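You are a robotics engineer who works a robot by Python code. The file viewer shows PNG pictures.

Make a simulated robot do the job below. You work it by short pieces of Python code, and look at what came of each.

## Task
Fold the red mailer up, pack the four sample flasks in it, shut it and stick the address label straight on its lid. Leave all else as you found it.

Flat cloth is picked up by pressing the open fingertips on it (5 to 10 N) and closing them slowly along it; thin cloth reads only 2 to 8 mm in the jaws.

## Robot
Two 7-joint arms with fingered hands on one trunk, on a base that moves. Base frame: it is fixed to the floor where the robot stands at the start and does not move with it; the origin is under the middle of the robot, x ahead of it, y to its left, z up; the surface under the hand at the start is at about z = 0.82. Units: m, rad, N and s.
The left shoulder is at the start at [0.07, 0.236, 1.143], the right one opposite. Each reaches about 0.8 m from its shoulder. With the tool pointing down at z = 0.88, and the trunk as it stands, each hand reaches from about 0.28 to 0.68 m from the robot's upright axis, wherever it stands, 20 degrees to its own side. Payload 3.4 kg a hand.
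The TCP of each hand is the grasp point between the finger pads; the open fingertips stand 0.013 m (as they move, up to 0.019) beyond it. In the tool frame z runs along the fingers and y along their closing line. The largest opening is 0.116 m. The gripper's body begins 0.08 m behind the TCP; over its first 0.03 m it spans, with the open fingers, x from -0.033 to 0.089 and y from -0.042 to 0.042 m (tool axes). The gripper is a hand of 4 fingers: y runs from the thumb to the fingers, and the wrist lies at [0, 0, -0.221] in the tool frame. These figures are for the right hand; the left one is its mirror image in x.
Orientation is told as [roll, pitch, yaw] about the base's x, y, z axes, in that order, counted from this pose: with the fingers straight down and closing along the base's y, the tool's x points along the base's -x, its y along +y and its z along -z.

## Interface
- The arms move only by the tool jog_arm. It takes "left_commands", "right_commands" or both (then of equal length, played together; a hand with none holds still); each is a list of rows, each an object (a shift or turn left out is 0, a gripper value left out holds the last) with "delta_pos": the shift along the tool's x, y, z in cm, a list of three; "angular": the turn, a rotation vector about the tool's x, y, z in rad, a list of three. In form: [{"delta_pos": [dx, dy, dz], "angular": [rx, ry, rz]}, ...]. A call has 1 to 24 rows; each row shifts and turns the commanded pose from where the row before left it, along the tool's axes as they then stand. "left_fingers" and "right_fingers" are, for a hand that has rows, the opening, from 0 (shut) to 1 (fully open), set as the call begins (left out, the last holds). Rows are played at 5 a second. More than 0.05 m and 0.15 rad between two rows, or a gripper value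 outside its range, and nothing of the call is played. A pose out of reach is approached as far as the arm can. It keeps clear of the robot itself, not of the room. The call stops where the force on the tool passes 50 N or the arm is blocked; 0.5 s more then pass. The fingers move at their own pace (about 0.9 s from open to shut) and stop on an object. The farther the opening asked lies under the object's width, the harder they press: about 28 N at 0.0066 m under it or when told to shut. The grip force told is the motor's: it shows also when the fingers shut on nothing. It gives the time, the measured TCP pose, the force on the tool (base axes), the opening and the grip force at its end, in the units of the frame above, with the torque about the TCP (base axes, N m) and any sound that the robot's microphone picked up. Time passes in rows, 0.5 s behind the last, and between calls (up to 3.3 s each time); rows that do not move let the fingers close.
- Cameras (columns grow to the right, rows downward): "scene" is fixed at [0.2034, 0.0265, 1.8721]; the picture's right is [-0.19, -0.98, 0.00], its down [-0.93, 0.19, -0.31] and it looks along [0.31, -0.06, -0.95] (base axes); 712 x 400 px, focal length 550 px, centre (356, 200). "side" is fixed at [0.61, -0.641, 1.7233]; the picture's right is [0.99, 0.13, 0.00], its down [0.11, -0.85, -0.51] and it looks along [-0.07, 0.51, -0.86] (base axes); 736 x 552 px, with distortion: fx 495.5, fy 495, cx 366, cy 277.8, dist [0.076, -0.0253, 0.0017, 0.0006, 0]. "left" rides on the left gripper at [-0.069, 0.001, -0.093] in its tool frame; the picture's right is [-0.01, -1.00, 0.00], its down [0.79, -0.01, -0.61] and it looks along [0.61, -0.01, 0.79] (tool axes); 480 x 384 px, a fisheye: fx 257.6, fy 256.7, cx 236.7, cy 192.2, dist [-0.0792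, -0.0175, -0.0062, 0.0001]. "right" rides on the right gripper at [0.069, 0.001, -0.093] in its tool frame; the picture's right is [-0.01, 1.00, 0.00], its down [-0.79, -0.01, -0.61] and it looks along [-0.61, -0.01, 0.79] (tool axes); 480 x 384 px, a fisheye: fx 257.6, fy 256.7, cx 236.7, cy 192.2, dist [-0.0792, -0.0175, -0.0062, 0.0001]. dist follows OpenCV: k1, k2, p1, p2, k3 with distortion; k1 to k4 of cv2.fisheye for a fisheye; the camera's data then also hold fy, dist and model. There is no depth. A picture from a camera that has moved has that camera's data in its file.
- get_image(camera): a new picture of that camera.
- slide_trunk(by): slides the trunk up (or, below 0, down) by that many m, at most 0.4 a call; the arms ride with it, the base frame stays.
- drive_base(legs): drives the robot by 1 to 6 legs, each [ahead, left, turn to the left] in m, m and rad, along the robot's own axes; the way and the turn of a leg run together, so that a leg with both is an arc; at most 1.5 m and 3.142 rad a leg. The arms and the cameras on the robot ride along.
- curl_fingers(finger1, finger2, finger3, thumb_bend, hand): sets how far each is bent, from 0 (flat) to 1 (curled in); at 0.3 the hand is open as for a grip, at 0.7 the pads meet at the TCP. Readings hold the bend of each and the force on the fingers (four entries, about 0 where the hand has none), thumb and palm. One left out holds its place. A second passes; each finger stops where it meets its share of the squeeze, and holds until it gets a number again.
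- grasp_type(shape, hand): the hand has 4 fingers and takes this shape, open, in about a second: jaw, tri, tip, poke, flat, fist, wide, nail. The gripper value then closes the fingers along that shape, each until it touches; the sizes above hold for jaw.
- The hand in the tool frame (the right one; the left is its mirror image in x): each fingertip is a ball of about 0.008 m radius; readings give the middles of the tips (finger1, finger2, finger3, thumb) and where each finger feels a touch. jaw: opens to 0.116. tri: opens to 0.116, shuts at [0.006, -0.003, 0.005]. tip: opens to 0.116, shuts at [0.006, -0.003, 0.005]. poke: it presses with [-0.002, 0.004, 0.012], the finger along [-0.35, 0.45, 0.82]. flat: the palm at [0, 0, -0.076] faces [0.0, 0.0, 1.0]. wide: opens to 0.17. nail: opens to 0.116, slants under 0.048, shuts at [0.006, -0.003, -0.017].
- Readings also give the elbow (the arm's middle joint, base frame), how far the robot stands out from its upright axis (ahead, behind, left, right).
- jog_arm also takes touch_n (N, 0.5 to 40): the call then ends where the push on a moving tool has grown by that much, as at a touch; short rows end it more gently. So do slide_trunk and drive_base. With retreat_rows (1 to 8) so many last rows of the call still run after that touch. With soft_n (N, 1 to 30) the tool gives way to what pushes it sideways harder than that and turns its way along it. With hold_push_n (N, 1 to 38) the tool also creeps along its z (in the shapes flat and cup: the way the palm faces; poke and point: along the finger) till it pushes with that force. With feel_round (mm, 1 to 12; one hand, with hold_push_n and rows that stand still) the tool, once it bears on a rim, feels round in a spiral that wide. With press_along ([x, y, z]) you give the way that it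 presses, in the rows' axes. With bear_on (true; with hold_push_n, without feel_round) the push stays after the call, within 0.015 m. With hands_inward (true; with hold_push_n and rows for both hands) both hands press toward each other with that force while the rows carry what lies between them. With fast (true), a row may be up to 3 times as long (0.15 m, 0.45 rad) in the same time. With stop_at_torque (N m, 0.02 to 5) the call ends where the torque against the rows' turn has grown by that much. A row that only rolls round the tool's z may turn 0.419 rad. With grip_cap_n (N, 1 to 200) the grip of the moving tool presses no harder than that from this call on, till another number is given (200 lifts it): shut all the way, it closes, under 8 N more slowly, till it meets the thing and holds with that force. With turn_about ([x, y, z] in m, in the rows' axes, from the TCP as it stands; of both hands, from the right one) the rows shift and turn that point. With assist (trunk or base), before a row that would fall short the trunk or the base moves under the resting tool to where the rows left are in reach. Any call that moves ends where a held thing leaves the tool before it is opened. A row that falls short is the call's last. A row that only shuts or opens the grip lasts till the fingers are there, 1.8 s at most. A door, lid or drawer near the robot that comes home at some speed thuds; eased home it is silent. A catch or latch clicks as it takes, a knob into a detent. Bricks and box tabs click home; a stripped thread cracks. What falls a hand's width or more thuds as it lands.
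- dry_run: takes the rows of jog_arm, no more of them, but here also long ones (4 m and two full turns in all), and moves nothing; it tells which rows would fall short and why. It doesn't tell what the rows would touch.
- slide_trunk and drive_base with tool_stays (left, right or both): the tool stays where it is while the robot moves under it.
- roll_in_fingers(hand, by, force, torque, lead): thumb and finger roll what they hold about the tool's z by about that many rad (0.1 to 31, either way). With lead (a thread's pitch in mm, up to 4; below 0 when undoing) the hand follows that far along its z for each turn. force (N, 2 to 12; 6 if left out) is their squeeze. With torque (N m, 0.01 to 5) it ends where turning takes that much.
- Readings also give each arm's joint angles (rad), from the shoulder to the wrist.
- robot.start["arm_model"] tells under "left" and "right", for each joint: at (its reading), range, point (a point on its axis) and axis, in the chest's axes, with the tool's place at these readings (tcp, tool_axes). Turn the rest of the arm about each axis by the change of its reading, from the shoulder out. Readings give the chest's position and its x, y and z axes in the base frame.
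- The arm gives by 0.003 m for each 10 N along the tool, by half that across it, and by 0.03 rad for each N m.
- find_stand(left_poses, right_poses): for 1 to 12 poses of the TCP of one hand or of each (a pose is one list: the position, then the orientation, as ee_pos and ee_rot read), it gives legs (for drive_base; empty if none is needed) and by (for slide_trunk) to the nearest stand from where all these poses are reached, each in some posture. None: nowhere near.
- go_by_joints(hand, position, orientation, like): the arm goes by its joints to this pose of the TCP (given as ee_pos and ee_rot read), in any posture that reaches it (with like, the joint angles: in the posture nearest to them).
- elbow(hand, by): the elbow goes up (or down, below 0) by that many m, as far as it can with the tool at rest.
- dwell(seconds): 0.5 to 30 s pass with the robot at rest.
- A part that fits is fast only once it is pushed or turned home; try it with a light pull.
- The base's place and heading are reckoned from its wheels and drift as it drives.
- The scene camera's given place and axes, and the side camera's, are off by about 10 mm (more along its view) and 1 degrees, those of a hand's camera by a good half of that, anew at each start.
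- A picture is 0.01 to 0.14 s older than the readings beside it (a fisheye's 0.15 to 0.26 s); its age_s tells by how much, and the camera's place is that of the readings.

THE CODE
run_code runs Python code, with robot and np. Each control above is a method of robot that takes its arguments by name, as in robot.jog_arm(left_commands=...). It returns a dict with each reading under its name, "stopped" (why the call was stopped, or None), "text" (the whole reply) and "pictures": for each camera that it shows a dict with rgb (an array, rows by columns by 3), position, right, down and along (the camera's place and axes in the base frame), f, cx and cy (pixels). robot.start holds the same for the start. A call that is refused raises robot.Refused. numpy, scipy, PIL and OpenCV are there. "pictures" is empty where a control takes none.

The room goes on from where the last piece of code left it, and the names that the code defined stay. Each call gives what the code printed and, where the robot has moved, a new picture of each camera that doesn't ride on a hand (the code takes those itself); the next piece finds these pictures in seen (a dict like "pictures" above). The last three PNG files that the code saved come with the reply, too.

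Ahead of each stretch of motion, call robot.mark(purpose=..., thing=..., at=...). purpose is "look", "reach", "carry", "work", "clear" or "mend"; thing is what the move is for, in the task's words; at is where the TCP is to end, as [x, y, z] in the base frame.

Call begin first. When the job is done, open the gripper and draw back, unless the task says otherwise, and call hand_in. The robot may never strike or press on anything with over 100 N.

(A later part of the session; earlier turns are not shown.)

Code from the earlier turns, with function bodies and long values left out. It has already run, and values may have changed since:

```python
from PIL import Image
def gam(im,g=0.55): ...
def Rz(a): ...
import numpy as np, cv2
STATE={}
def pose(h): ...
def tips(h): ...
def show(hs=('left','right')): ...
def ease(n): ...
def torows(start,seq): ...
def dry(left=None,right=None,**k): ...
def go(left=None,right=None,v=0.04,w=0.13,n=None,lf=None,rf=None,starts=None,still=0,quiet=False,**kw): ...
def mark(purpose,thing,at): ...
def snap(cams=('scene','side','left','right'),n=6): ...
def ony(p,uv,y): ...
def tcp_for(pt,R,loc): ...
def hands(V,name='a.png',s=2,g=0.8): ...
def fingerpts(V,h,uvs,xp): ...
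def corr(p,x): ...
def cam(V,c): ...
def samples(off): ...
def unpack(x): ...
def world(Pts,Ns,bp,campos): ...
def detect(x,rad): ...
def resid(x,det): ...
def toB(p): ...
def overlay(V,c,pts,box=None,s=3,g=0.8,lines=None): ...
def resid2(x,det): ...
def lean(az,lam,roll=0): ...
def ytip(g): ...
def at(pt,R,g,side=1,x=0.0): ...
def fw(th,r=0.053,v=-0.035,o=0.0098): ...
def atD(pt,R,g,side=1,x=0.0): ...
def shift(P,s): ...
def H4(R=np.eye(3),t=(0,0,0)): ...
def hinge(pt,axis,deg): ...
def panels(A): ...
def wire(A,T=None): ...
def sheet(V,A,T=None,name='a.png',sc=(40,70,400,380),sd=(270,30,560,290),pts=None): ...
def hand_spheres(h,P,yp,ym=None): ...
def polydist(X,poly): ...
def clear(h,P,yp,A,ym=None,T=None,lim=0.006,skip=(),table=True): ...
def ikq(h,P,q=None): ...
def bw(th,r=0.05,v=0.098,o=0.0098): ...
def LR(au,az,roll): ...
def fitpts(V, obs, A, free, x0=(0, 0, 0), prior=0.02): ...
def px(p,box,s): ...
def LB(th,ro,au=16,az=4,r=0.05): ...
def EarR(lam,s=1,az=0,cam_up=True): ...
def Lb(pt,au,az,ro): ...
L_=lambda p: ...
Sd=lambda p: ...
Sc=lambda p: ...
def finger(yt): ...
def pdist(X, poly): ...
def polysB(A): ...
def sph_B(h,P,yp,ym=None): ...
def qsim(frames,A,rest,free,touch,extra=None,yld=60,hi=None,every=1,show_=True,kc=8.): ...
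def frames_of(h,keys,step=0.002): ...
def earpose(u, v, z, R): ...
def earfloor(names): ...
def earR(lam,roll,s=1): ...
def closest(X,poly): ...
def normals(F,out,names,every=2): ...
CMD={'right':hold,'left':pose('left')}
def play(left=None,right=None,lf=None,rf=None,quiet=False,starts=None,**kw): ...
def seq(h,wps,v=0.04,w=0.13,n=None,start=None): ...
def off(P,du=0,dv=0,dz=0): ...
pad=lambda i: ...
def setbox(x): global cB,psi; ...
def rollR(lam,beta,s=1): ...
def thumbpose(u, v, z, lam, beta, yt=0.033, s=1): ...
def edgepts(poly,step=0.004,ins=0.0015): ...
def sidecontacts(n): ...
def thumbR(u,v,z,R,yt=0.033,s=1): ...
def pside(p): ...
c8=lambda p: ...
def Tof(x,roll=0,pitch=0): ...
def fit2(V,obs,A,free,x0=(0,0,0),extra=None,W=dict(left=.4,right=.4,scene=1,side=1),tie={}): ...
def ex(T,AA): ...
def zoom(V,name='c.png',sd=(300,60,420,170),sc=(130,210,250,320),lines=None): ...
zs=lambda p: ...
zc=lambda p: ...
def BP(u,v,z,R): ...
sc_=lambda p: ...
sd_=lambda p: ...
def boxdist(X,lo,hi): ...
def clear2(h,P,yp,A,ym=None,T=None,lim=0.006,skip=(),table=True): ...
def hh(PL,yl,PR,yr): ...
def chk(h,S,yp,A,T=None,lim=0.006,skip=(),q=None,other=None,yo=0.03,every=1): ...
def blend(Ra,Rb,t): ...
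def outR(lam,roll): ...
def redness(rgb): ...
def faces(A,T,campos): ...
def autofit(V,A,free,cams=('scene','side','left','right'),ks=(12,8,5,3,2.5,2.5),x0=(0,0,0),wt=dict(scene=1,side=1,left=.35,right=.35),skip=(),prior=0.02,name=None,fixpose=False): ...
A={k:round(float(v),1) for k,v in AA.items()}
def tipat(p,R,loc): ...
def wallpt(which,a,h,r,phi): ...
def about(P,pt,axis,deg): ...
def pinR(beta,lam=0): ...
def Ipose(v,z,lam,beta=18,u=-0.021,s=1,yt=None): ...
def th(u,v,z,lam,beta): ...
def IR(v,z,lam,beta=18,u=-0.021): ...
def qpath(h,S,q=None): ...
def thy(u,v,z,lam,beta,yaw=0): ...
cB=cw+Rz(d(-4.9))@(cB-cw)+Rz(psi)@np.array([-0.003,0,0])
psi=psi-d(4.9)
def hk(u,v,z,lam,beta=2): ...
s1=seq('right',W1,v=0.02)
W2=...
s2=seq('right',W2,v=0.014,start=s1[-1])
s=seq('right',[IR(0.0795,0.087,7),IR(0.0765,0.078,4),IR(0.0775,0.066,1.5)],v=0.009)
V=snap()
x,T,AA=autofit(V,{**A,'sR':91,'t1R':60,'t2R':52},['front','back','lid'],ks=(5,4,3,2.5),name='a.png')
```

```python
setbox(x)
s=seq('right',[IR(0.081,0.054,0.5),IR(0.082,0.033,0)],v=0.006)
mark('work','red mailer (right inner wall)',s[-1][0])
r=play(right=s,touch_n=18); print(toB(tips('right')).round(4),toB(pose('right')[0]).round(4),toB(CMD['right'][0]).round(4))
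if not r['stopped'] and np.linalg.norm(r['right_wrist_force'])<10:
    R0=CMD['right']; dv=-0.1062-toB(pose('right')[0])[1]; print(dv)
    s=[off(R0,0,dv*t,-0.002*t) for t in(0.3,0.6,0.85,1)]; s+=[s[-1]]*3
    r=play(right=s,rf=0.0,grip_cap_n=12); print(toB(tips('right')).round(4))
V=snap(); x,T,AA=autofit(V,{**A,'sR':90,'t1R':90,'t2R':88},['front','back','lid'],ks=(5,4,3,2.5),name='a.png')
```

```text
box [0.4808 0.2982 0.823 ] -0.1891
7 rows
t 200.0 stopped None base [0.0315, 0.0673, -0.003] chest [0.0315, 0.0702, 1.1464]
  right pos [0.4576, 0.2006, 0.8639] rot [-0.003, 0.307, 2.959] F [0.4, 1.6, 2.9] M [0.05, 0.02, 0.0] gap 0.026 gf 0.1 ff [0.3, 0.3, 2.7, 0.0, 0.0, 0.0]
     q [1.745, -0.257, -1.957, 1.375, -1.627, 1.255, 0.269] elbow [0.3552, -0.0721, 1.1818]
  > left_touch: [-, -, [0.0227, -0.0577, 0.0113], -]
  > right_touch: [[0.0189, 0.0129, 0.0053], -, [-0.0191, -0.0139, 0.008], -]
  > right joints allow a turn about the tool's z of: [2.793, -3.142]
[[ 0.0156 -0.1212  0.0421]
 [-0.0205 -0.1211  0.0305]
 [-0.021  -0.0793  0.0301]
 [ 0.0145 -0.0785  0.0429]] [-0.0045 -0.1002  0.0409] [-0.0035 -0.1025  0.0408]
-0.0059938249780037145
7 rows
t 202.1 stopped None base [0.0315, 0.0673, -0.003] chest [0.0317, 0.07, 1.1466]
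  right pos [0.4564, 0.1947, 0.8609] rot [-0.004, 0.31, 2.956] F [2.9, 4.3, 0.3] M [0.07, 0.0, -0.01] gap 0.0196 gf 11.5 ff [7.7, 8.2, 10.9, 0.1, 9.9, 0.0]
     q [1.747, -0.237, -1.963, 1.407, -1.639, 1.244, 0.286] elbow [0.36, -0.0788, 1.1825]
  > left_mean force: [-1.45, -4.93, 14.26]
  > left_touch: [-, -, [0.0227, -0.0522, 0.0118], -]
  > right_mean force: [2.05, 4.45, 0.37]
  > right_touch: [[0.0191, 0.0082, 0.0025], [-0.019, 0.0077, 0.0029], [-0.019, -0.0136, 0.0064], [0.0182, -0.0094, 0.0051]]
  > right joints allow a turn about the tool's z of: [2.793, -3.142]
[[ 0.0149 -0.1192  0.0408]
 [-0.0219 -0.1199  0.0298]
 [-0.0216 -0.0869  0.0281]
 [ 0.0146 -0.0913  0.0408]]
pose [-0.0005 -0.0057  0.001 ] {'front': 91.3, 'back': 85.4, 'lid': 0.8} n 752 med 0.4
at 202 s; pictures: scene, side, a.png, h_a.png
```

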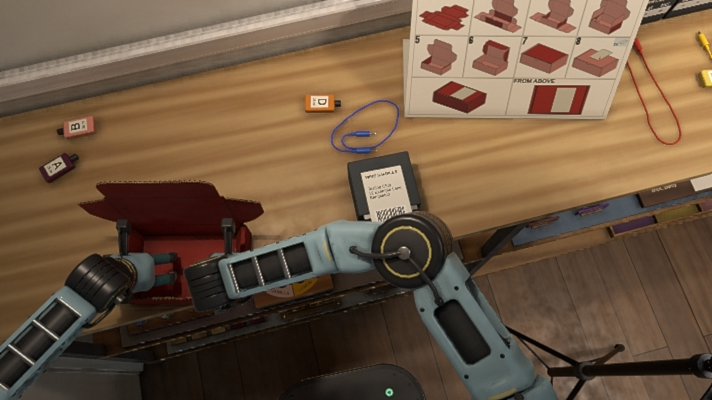

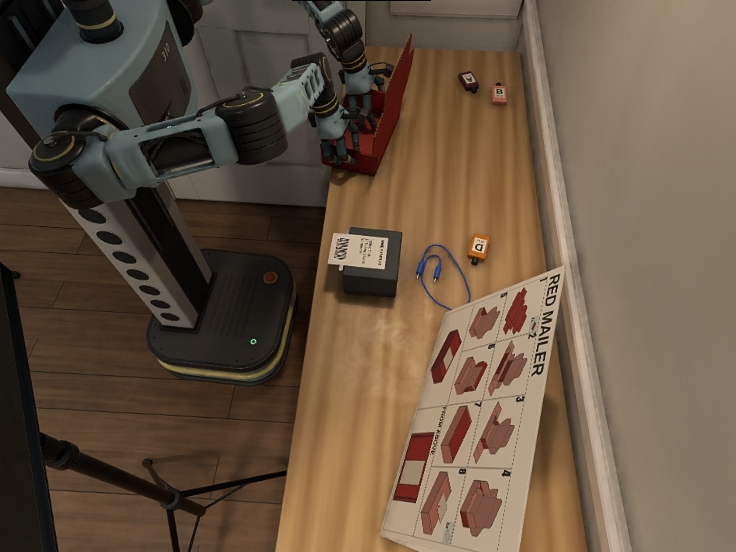

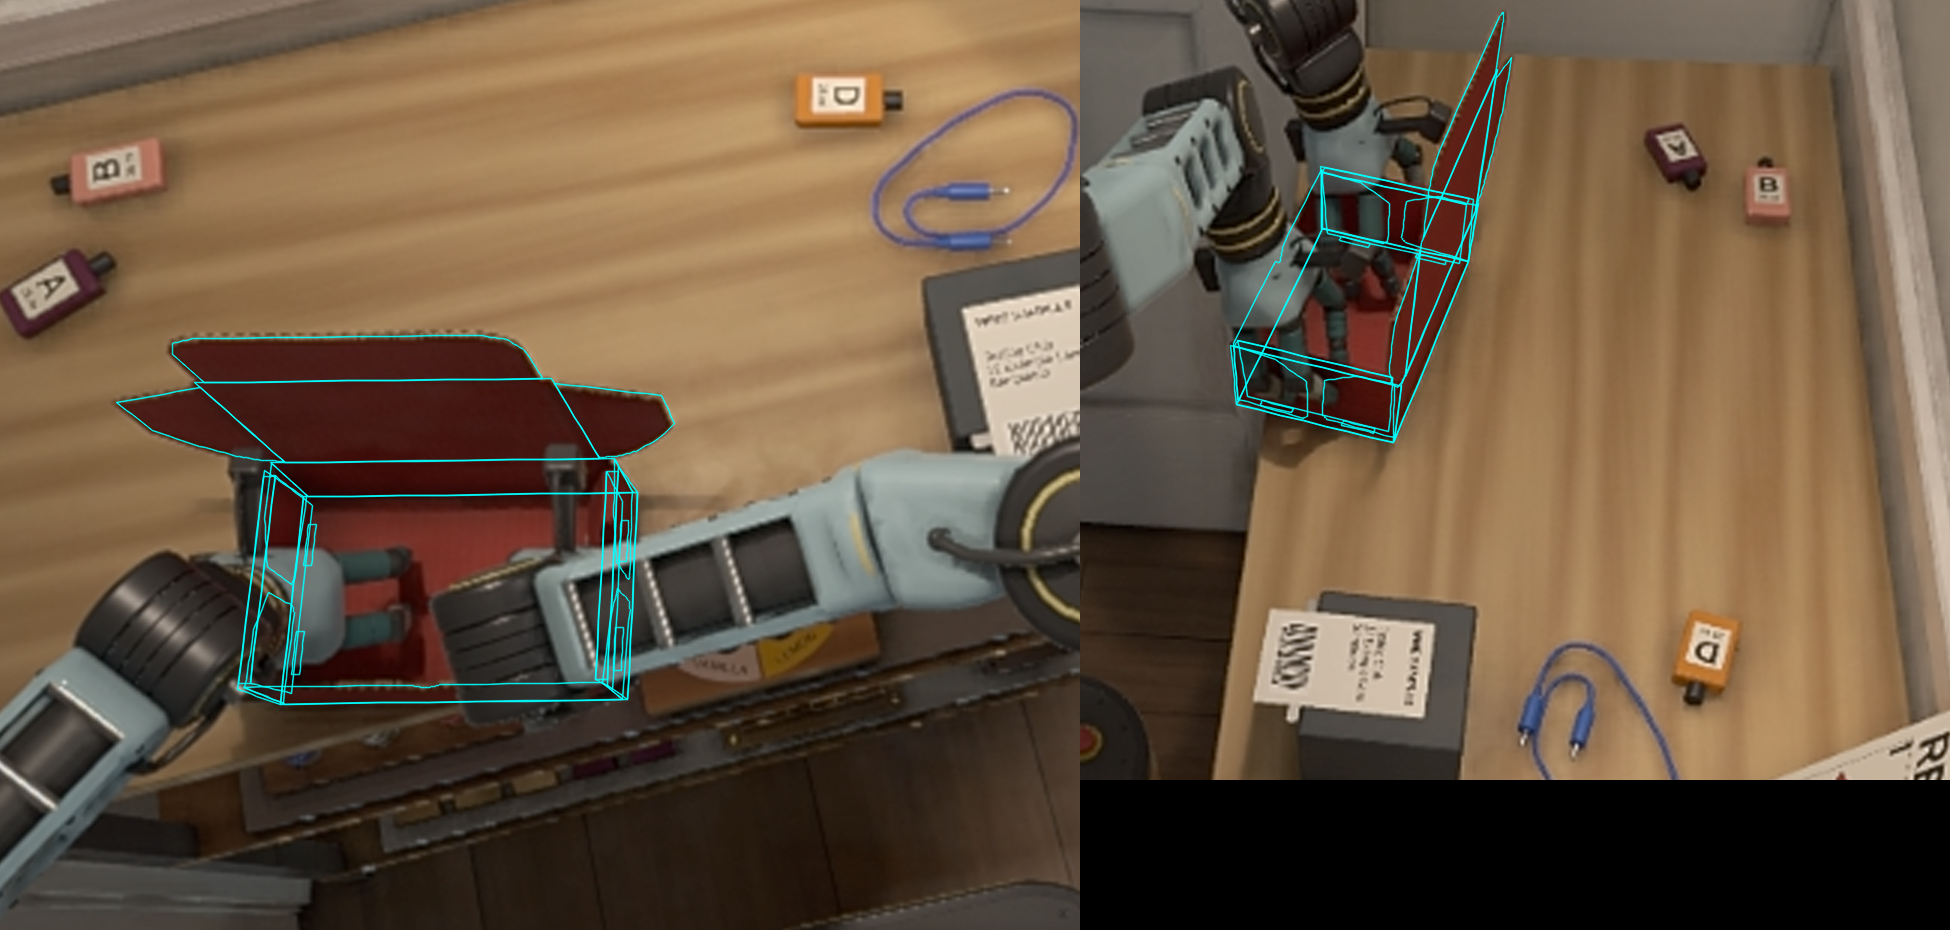

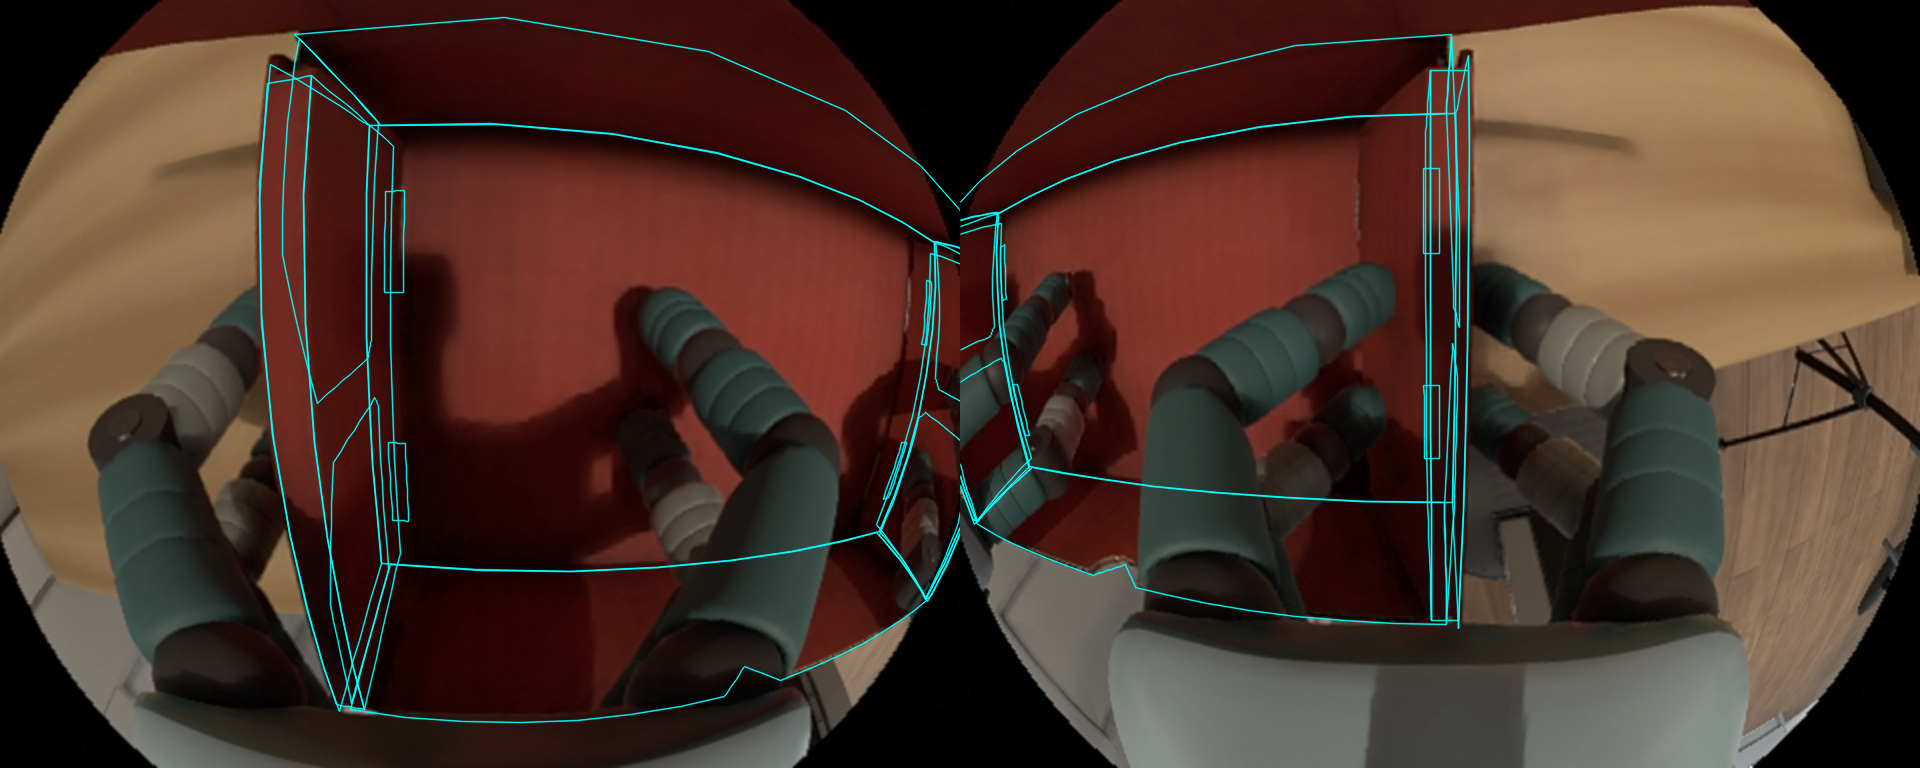

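```python
import inspect
import glob,re
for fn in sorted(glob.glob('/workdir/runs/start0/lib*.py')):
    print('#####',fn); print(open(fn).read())
V=snap()
print(V.keys())
```

```text
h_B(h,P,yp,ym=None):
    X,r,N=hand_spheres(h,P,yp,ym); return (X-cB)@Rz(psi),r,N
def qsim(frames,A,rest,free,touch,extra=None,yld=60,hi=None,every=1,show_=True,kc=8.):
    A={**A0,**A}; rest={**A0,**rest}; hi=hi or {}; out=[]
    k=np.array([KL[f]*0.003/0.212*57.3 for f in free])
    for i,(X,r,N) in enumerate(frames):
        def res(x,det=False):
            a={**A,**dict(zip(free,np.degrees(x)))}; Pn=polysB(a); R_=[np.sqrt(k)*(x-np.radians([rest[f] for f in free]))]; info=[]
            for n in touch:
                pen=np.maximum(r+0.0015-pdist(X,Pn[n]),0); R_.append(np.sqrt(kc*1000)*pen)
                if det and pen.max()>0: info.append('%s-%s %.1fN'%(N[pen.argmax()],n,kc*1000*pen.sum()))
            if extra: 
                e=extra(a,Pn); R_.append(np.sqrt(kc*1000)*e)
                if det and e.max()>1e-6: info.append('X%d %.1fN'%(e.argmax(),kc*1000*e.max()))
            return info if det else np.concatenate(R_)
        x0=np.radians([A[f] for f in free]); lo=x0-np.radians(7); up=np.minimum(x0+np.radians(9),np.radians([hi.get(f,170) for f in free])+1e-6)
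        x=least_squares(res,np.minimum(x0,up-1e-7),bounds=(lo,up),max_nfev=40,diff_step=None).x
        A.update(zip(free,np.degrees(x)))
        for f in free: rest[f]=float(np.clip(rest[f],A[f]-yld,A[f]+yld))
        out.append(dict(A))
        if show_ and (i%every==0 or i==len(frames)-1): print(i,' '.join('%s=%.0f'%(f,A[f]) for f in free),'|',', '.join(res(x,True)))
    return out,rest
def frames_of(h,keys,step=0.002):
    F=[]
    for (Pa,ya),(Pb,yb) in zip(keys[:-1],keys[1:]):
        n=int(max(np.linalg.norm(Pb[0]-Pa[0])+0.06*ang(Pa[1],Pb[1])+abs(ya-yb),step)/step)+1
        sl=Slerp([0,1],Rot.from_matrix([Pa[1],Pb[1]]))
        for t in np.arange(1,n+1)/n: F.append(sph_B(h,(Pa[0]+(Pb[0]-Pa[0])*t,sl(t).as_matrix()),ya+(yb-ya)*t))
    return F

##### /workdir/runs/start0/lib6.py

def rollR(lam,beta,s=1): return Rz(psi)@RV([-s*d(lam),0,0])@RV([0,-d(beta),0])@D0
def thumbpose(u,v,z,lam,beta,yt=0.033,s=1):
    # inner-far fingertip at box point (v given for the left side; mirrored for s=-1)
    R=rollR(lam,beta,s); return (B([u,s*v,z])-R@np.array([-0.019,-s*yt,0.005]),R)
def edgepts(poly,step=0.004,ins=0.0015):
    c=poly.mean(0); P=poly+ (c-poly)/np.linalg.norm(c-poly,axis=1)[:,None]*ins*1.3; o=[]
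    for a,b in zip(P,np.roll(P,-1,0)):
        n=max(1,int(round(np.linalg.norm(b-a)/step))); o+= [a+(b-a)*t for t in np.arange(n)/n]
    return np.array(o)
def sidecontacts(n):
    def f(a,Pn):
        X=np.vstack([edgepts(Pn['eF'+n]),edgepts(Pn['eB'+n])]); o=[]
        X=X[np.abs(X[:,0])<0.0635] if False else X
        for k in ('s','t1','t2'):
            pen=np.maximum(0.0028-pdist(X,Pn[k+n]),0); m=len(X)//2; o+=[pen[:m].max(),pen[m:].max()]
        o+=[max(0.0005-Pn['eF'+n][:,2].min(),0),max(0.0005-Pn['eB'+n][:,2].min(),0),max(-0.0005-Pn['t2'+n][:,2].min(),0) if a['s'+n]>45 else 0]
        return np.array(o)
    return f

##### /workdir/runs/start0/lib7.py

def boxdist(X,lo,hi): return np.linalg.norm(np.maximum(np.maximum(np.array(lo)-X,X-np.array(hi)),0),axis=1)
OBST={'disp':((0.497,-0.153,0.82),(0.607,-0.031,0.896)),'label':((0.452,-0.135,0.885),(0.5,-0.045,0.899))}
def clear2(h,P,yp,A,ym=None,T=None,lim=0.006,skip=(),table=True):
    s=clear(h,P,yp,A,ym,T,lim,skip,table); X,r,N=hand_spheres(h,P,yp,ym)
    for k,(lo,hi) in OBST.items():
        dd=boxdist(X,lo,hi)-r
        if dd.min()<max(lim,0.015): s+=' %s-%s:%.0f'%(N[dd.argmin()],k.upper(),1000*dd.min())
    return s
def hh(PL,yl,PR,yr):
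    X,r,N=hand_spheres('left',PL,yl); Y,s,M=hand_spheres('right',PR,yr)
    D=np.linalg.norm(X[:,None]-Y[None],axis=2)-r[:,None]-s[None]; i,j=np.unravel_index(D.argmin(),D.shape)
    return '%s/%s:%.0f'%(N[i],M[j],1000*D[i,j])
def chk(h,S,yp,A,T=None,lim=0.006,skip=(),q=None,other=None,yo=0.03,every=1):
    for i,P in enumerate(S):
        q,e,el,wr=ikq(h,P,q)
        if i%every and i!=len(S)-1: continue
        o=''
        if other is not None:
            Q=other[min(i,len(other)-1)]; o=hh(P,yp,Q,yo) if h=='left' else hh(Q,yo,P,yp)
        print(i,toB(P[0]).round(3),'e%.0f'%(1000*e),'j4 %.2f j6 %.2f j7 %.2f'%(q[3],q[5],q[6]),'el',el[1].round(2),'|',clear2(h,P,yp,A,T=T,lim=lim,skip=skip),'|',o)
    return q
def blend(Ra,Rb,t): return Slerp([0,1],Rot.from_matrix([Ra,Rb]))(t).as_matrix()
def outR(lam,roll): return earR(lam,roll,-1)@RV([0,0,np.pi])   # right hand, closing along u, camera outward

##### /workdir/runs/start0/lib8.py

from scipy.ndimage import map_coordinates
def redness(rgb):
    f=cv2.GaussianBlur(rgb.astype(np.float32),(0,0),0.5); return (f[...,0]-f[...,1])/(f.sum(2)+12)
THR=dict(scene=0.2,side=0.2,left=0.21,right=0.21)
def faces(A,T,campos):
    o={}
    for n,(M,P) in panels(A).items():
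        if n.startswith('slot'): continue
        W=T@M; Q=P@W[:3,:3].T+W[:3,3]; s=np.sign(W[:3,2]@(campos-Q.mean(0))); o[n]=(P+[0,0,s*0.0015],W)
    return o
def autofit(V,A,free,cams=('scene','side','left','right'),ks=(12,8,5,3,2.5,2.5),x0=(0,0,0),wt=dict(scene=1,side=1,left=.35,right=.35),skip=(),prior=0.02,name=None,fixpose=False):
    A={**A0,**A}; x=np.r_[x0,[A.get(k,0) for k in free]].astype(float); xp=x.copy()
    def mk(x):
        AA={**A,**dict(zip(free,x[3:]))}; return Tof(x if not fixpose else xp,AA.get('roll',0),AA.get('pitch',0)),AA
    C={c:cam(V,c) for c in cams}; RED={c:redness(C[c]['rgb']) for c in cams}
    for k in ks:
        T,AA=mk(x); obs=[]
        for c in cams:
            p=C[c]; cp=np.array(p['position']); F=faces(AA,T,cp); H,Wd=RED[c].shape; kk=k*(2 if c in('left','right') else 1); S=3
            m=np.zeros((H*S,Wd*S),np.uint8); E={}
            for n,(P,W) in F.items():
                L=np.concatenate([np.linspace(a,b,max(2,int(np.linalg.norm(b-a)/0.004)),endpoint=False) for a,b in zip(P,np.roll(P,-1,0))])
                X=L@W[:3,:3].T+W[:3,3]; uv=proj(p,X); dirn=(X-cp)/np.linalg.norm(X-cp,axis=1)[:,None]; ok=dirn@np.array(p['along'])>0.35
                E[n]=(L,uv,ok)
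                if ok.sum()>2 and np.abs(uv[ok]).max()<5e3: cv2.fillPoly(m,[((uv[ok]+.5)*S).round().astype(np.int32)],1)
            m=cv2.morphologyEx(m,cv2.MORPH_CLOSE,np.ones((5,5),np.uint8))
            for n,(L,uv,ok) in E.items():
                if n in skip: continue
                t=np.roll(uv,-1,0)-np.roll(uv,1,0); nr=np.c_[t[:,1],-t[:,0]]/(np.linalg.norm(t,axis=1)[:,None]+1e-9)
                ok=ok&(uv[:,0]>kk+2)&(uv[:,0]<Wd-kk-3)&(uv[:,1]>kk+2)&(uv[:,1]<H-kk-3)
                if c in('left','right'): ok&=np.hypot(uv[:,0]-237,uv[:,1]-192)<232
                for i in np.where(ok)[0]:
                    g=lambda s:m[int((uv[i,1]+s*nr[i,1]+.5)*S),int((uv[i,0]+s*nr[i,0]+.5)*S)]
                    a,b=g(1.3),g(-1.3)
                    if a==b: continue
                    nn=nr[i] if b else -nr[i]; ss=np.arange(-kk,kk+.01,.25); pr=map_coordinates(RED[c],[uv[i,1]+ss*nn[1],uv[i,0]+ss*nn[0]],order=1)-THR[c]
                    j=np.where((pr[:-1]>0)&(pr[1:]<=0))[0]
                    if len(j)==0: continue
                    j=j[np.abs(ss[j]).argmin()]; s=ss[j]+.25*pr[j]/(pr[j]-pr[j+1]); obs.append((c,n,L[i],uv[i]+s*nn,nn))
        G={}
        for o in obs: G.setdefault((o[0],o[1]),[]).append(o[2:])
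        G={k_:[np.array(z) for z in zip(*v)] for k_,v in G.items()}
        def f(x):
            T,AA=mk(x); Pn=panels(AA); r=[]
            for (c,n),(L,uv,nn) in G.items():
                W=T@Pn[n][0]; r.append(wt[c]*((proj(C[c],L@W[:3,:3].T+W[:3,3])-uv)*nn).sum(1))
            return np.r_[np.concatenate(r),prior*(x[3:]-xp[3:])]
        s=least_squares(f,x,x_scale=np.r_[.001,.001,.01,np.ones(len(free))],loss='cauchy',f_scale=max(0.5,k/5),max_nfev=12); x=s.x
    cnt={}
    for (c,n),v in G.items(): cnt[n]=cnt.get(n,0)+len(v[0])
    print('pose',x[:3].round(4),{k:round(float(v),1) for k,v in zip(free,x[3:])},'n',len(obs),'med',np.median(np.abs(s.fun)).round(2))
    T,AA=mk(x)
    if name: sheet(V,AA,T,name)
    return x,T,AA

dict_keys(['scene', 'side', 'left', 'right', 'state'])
at 202 s; pictures: none, as the robot has not moved
```

```python
def g4(V,name='v.png',g=0.7):
    a=gam(cam(V,'left')['rgb'],g); b=gam(cam(V,'right')['rgb'],g)
    Image.fromarray(cv2.resize(np.hstack([a,b]),None,fx=1.8,fy=1.8,interpolation=cv2.INTER_CUBIC)).save(name)
g4(V); zoom(V)
Image.fromarray(np.vstack([np.pad(gam(cam(V,'scene')['rgb'],0.7),((0,0),(0,24),(0,0))),gam(cam(V,'side')['rgb'],0.7)])).resize((1104,1428)).save('o.png')
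print(V['state'] if isinstance(V['state'],str) else list(V['state'].keys()))
show(('left','right'))
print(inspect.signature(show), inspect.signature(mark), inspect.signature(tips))
```

```text
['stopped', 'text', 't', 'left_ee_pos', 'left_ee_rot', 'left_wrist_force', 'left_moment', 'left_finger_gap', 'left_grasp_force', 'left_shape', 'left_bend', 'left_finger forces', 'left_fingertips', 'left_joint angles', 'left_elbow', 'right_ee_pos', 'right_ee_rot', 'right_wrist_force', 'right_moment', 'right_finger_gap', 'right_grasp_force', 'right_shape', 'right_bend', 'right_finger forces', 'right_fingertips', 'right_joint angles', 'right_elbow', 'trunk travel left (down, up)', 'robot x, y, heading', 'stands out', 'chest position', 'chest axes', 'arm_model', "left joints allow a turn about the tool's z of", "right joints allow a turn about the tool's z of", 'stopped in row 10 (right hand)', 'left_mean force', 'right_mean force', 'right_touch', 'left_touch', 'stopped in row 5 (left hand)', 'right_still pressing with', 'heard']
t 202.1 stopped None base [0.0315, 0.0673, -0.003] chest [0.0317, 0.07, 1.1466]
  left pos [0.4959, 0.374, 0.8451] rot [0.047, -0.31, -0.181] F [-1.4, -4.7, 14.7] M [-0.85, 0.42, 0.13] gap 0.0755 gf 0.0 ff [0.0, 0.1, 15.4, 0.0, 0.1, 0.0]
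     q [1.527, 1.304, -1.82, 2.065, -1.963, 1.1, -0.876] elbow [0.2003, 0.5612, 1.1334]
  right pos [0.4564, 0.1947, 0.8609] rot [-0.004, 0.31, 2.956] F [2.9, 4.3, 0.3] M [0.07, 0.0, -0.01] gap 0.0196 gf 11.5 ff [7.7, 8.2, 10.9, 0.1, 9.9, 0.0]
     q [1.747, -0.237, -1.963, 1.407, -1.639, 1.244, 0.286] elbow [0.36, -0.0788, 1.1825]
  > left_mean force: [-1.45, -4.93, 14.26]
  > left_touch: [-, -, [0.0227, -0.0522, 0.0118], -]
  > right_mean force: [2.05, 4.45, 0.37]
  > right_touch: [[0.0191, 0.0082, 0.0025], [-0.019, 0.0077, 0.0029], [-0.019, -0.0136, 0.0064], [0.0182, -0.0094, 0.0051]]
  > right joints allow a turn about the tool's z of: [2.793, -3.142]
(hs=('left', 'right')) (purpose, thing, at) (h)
at 202 s; pictures: v.png, c.png, o.png
```

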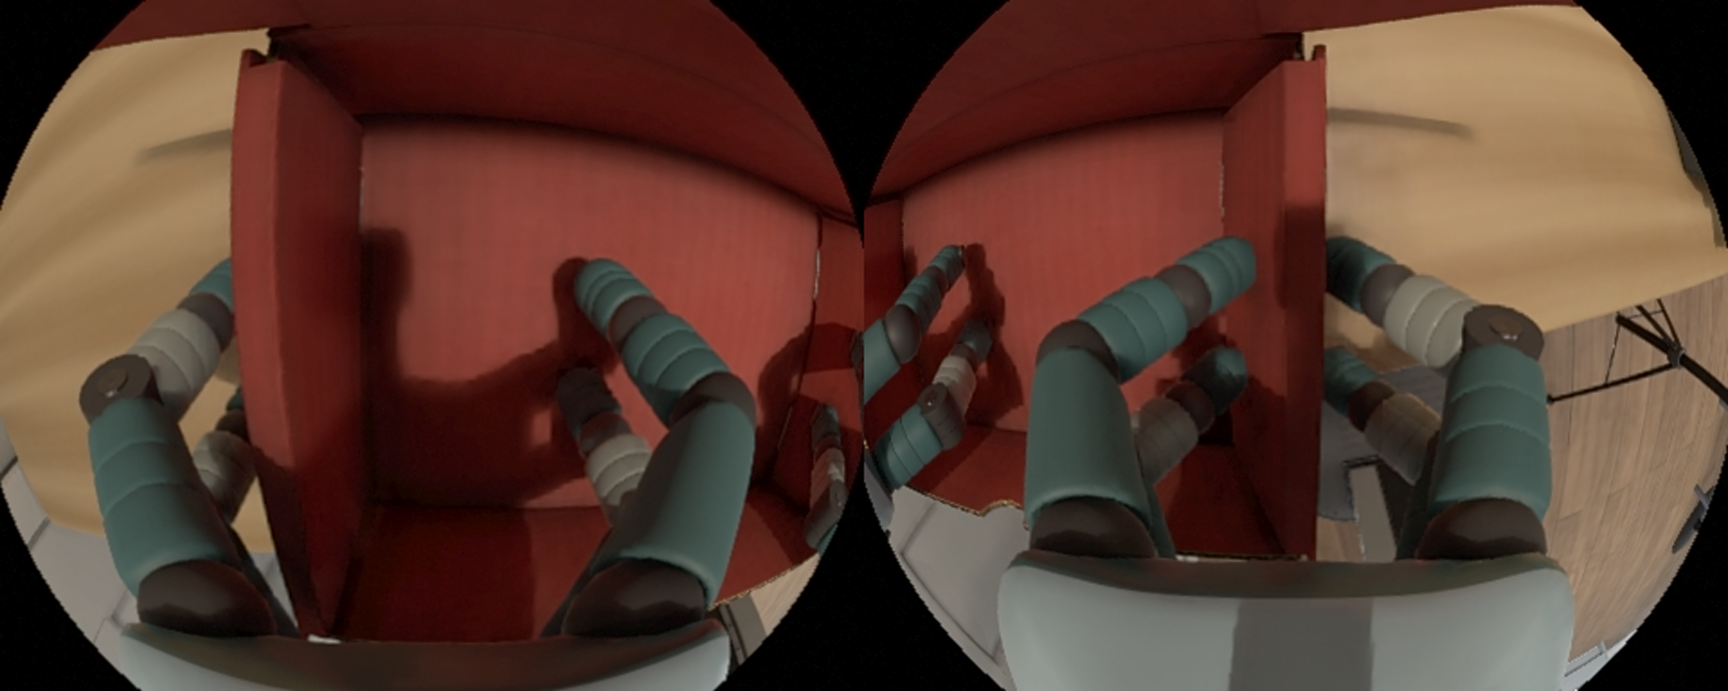

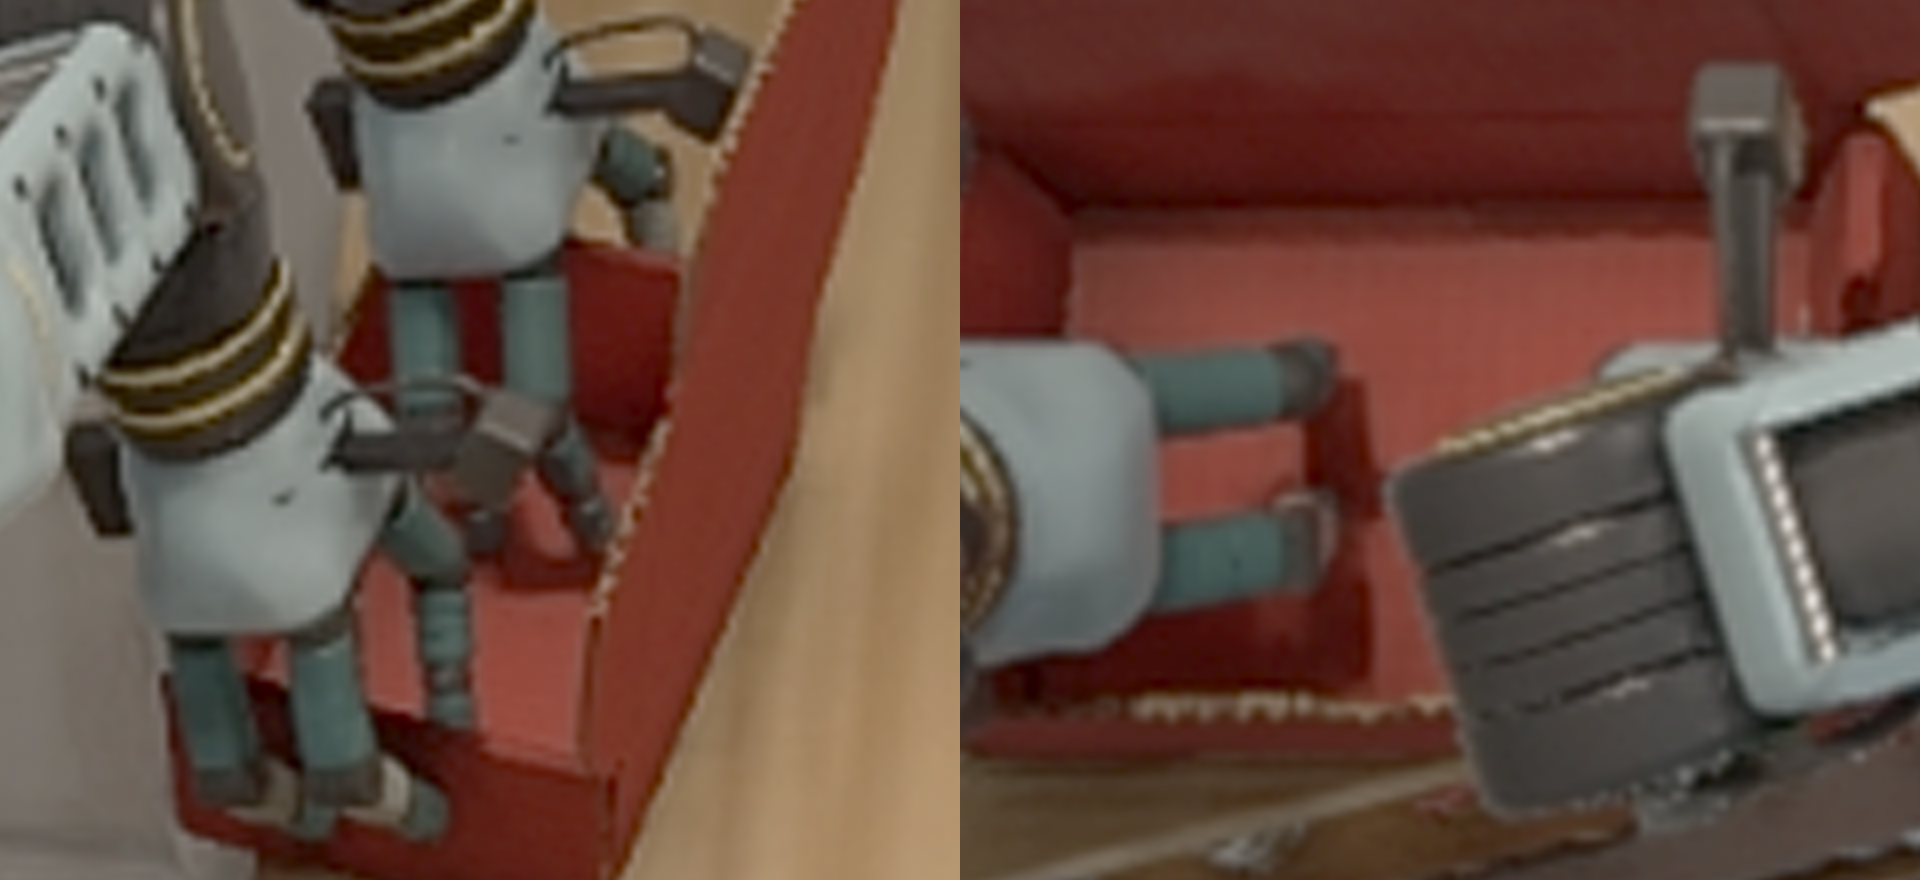

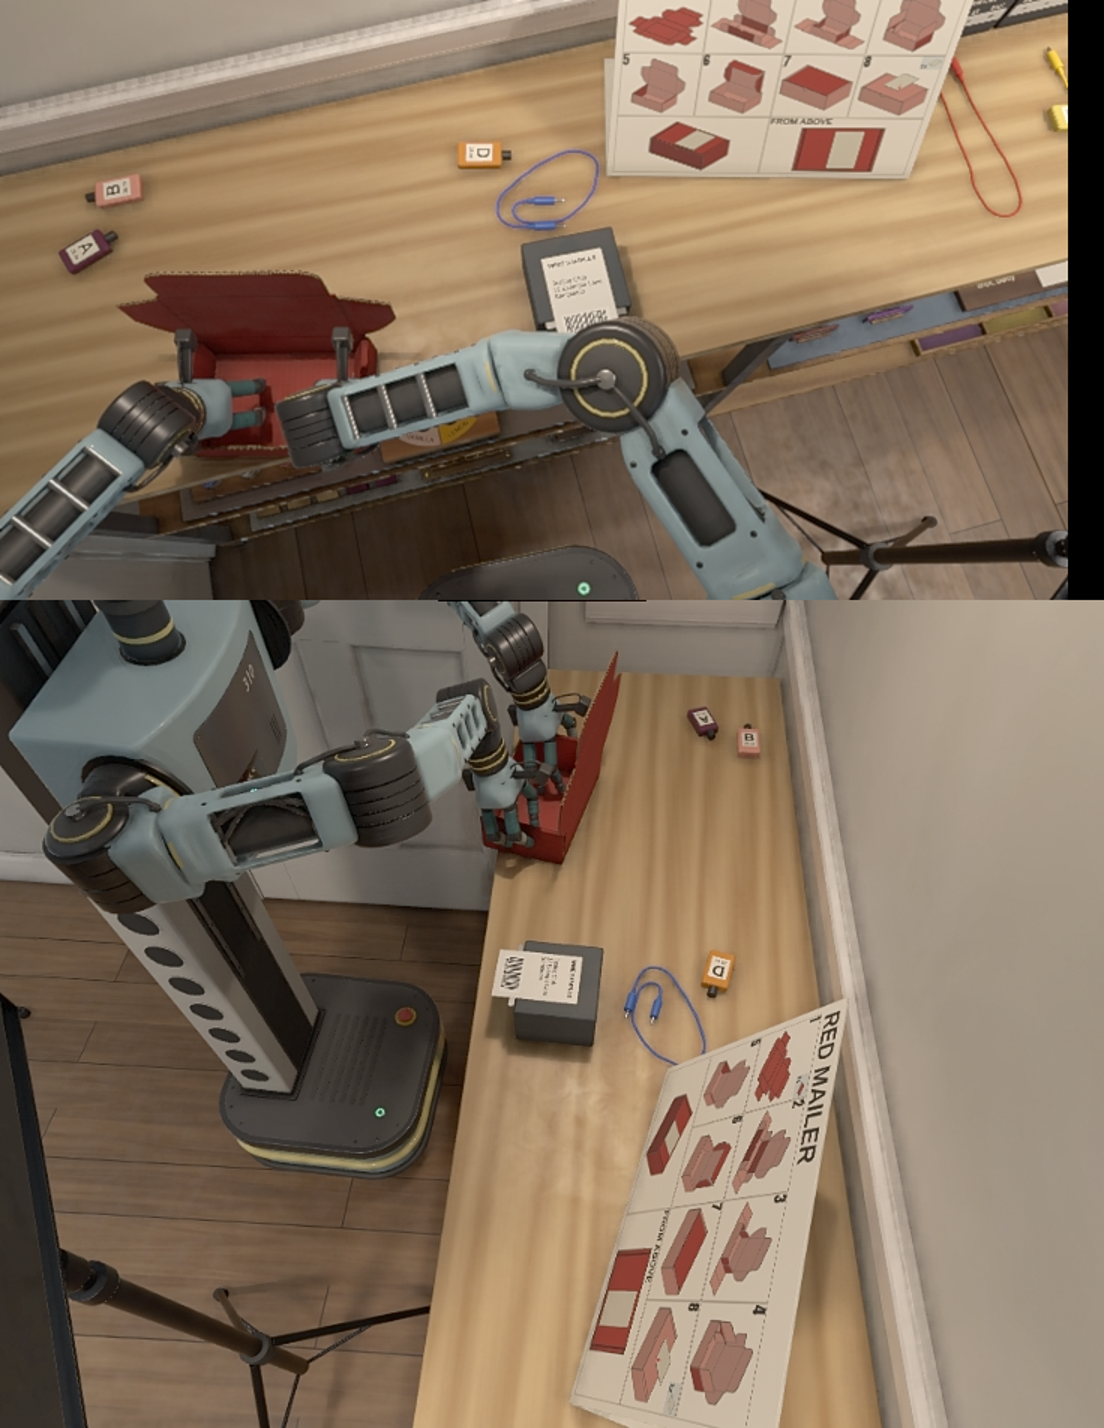

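```python
setbox(x); x=np.zeros(3)
print(tips('right'))
print(toB(pose('right')[0]).round(4), toB(CMD['right'][0]).round(4))
print(toB(pose('left')[0]).round(4), toB(CMD['left'][0]).round(4))
print(STATE['right_bend'],STATE['right_fingertips'])
```

```text
box [0.4793 0.2926 0.823 ] -0.1881
[[0.47308812 0.17825058 0.86381602]
 [0.43684446 0.18454386 0.8527665 ]
 [0.4433417  0.21690765 0.85114751]
 [0.47804584 0.20570743 0.86376606]]
[-0.0041 -0.1005  0.0379] [-0.0031 -0.1028  0.0388]
[0.0011 0.083  0.0221] [0.0012 0.0861 0.0134]
[0.66, 0.67, 0.63, 0.64] [[0.0194, 0.0131, 0.0031], [-0.019, 0.0136, 0.0024], [-0.0191, -0.0194, 0.0042], [0.0192, -0.0148, 0.0032]]
at 202 s; pictures: none, as the robot has not moved
```

```python
P=BP(-0.0035,-0.1045,0.039,CMD['right'][1])
mark('work','right inner wall of the mailer',P[0])
r=play(right=seq('right',[P],n=7),rf=0,grip_cap_n=26)
print((tips('right')-cB)@Rz(psi))
V=snap(); g4(V)
```

```text
7 rows
t 204.1 stopped None base [0.0316, 0.0674, -0.003] chest [0.0318, 0.0705, 1.1465]
  right pos [0.4572, 0.1931, 0.8595] rot [-0.002, 0.31, 2.958] F [0.4, 4.0, -0.1] M [0.04, -0.01, 0.0] gap 0.016 gf 25.6 ff [17.5, 18.3, 19.6, 0.0, 20.1, 0.0]
     q [1.747, -0.234, -1.967, 1.415, -1.639, 1.244, 0.288] elbow [0.3585, -0.0801, 1.1799]
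  > left_touch: [-, -, [0.0227, -0.0478, 0.0125], -]
  > right_touch: [[0.0184, 0.0044, 0.0025], [-0.0188, 0.0045, 0.0025], [-0.0193, -0.0056, 0.002], [0.0189, -0.0055, 0.0016]]
  > right joints allow a turn about the tool's z of: [2.793, -3.142]
[[ 0.0153993  -0.11083245  0.04028279]
 [-0.02056855 -0.11089297  0.02865653]
 [-0.02025869 -0.09089122  0.02872142]
 [ 0.01594417 -0.09213067  0.04094339]]
at 204 s; pictures: scene, side, v.png
```

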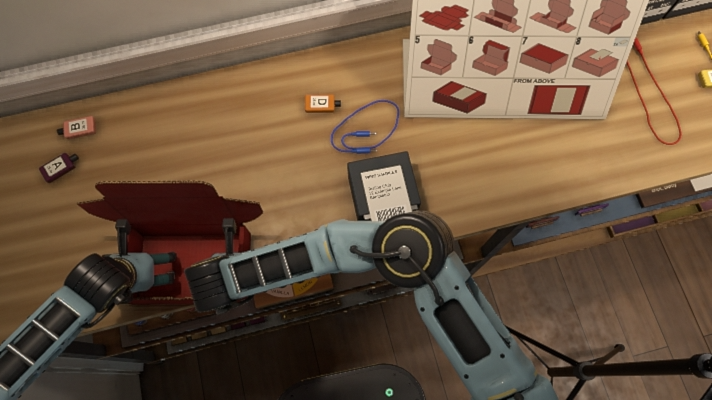

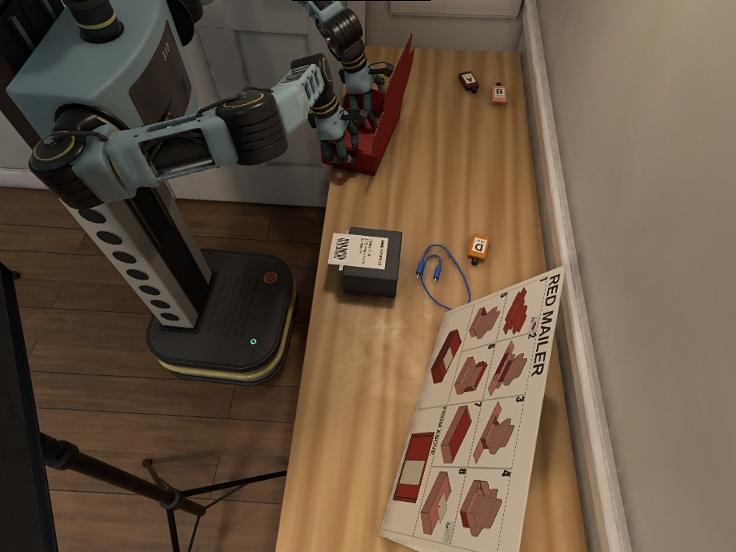

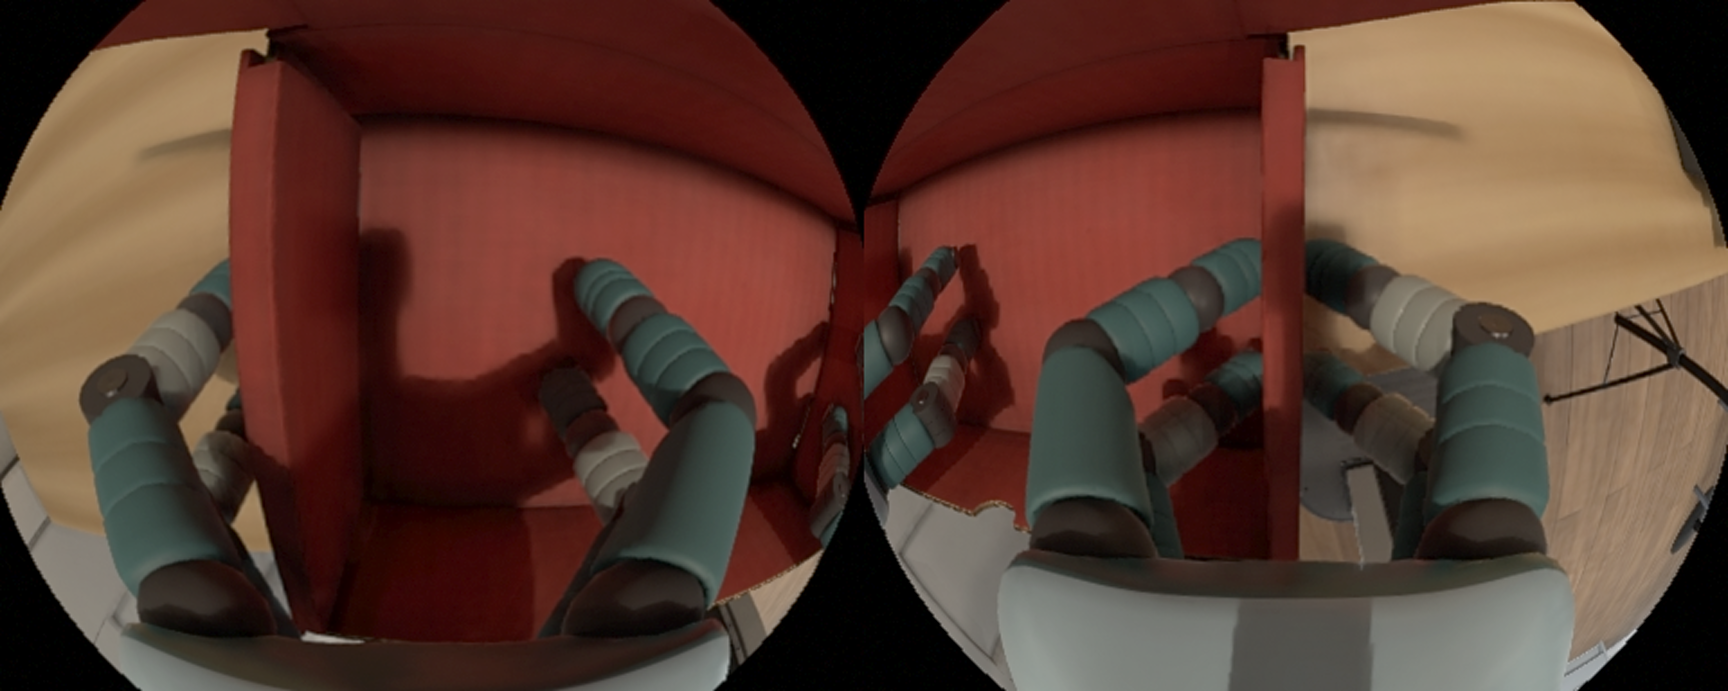

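```python
a=overlay(V,'left',None,(400,100,480,330),6,g=0.5); b=overlay(V,'right',None,(170,0,290,320),5,g=0.55)
h=max(a.shape[0],b.shape[0]); pad=lambda m:np.pad(m,((0,h-m.shape[0]),(0,0),(0,0)))
Image.fromarray(np.hstack([pad(a),pad(b)])).save('a.png'); zoom(V)
```

```text
at 204 s; pictures: a.png, c.png
```

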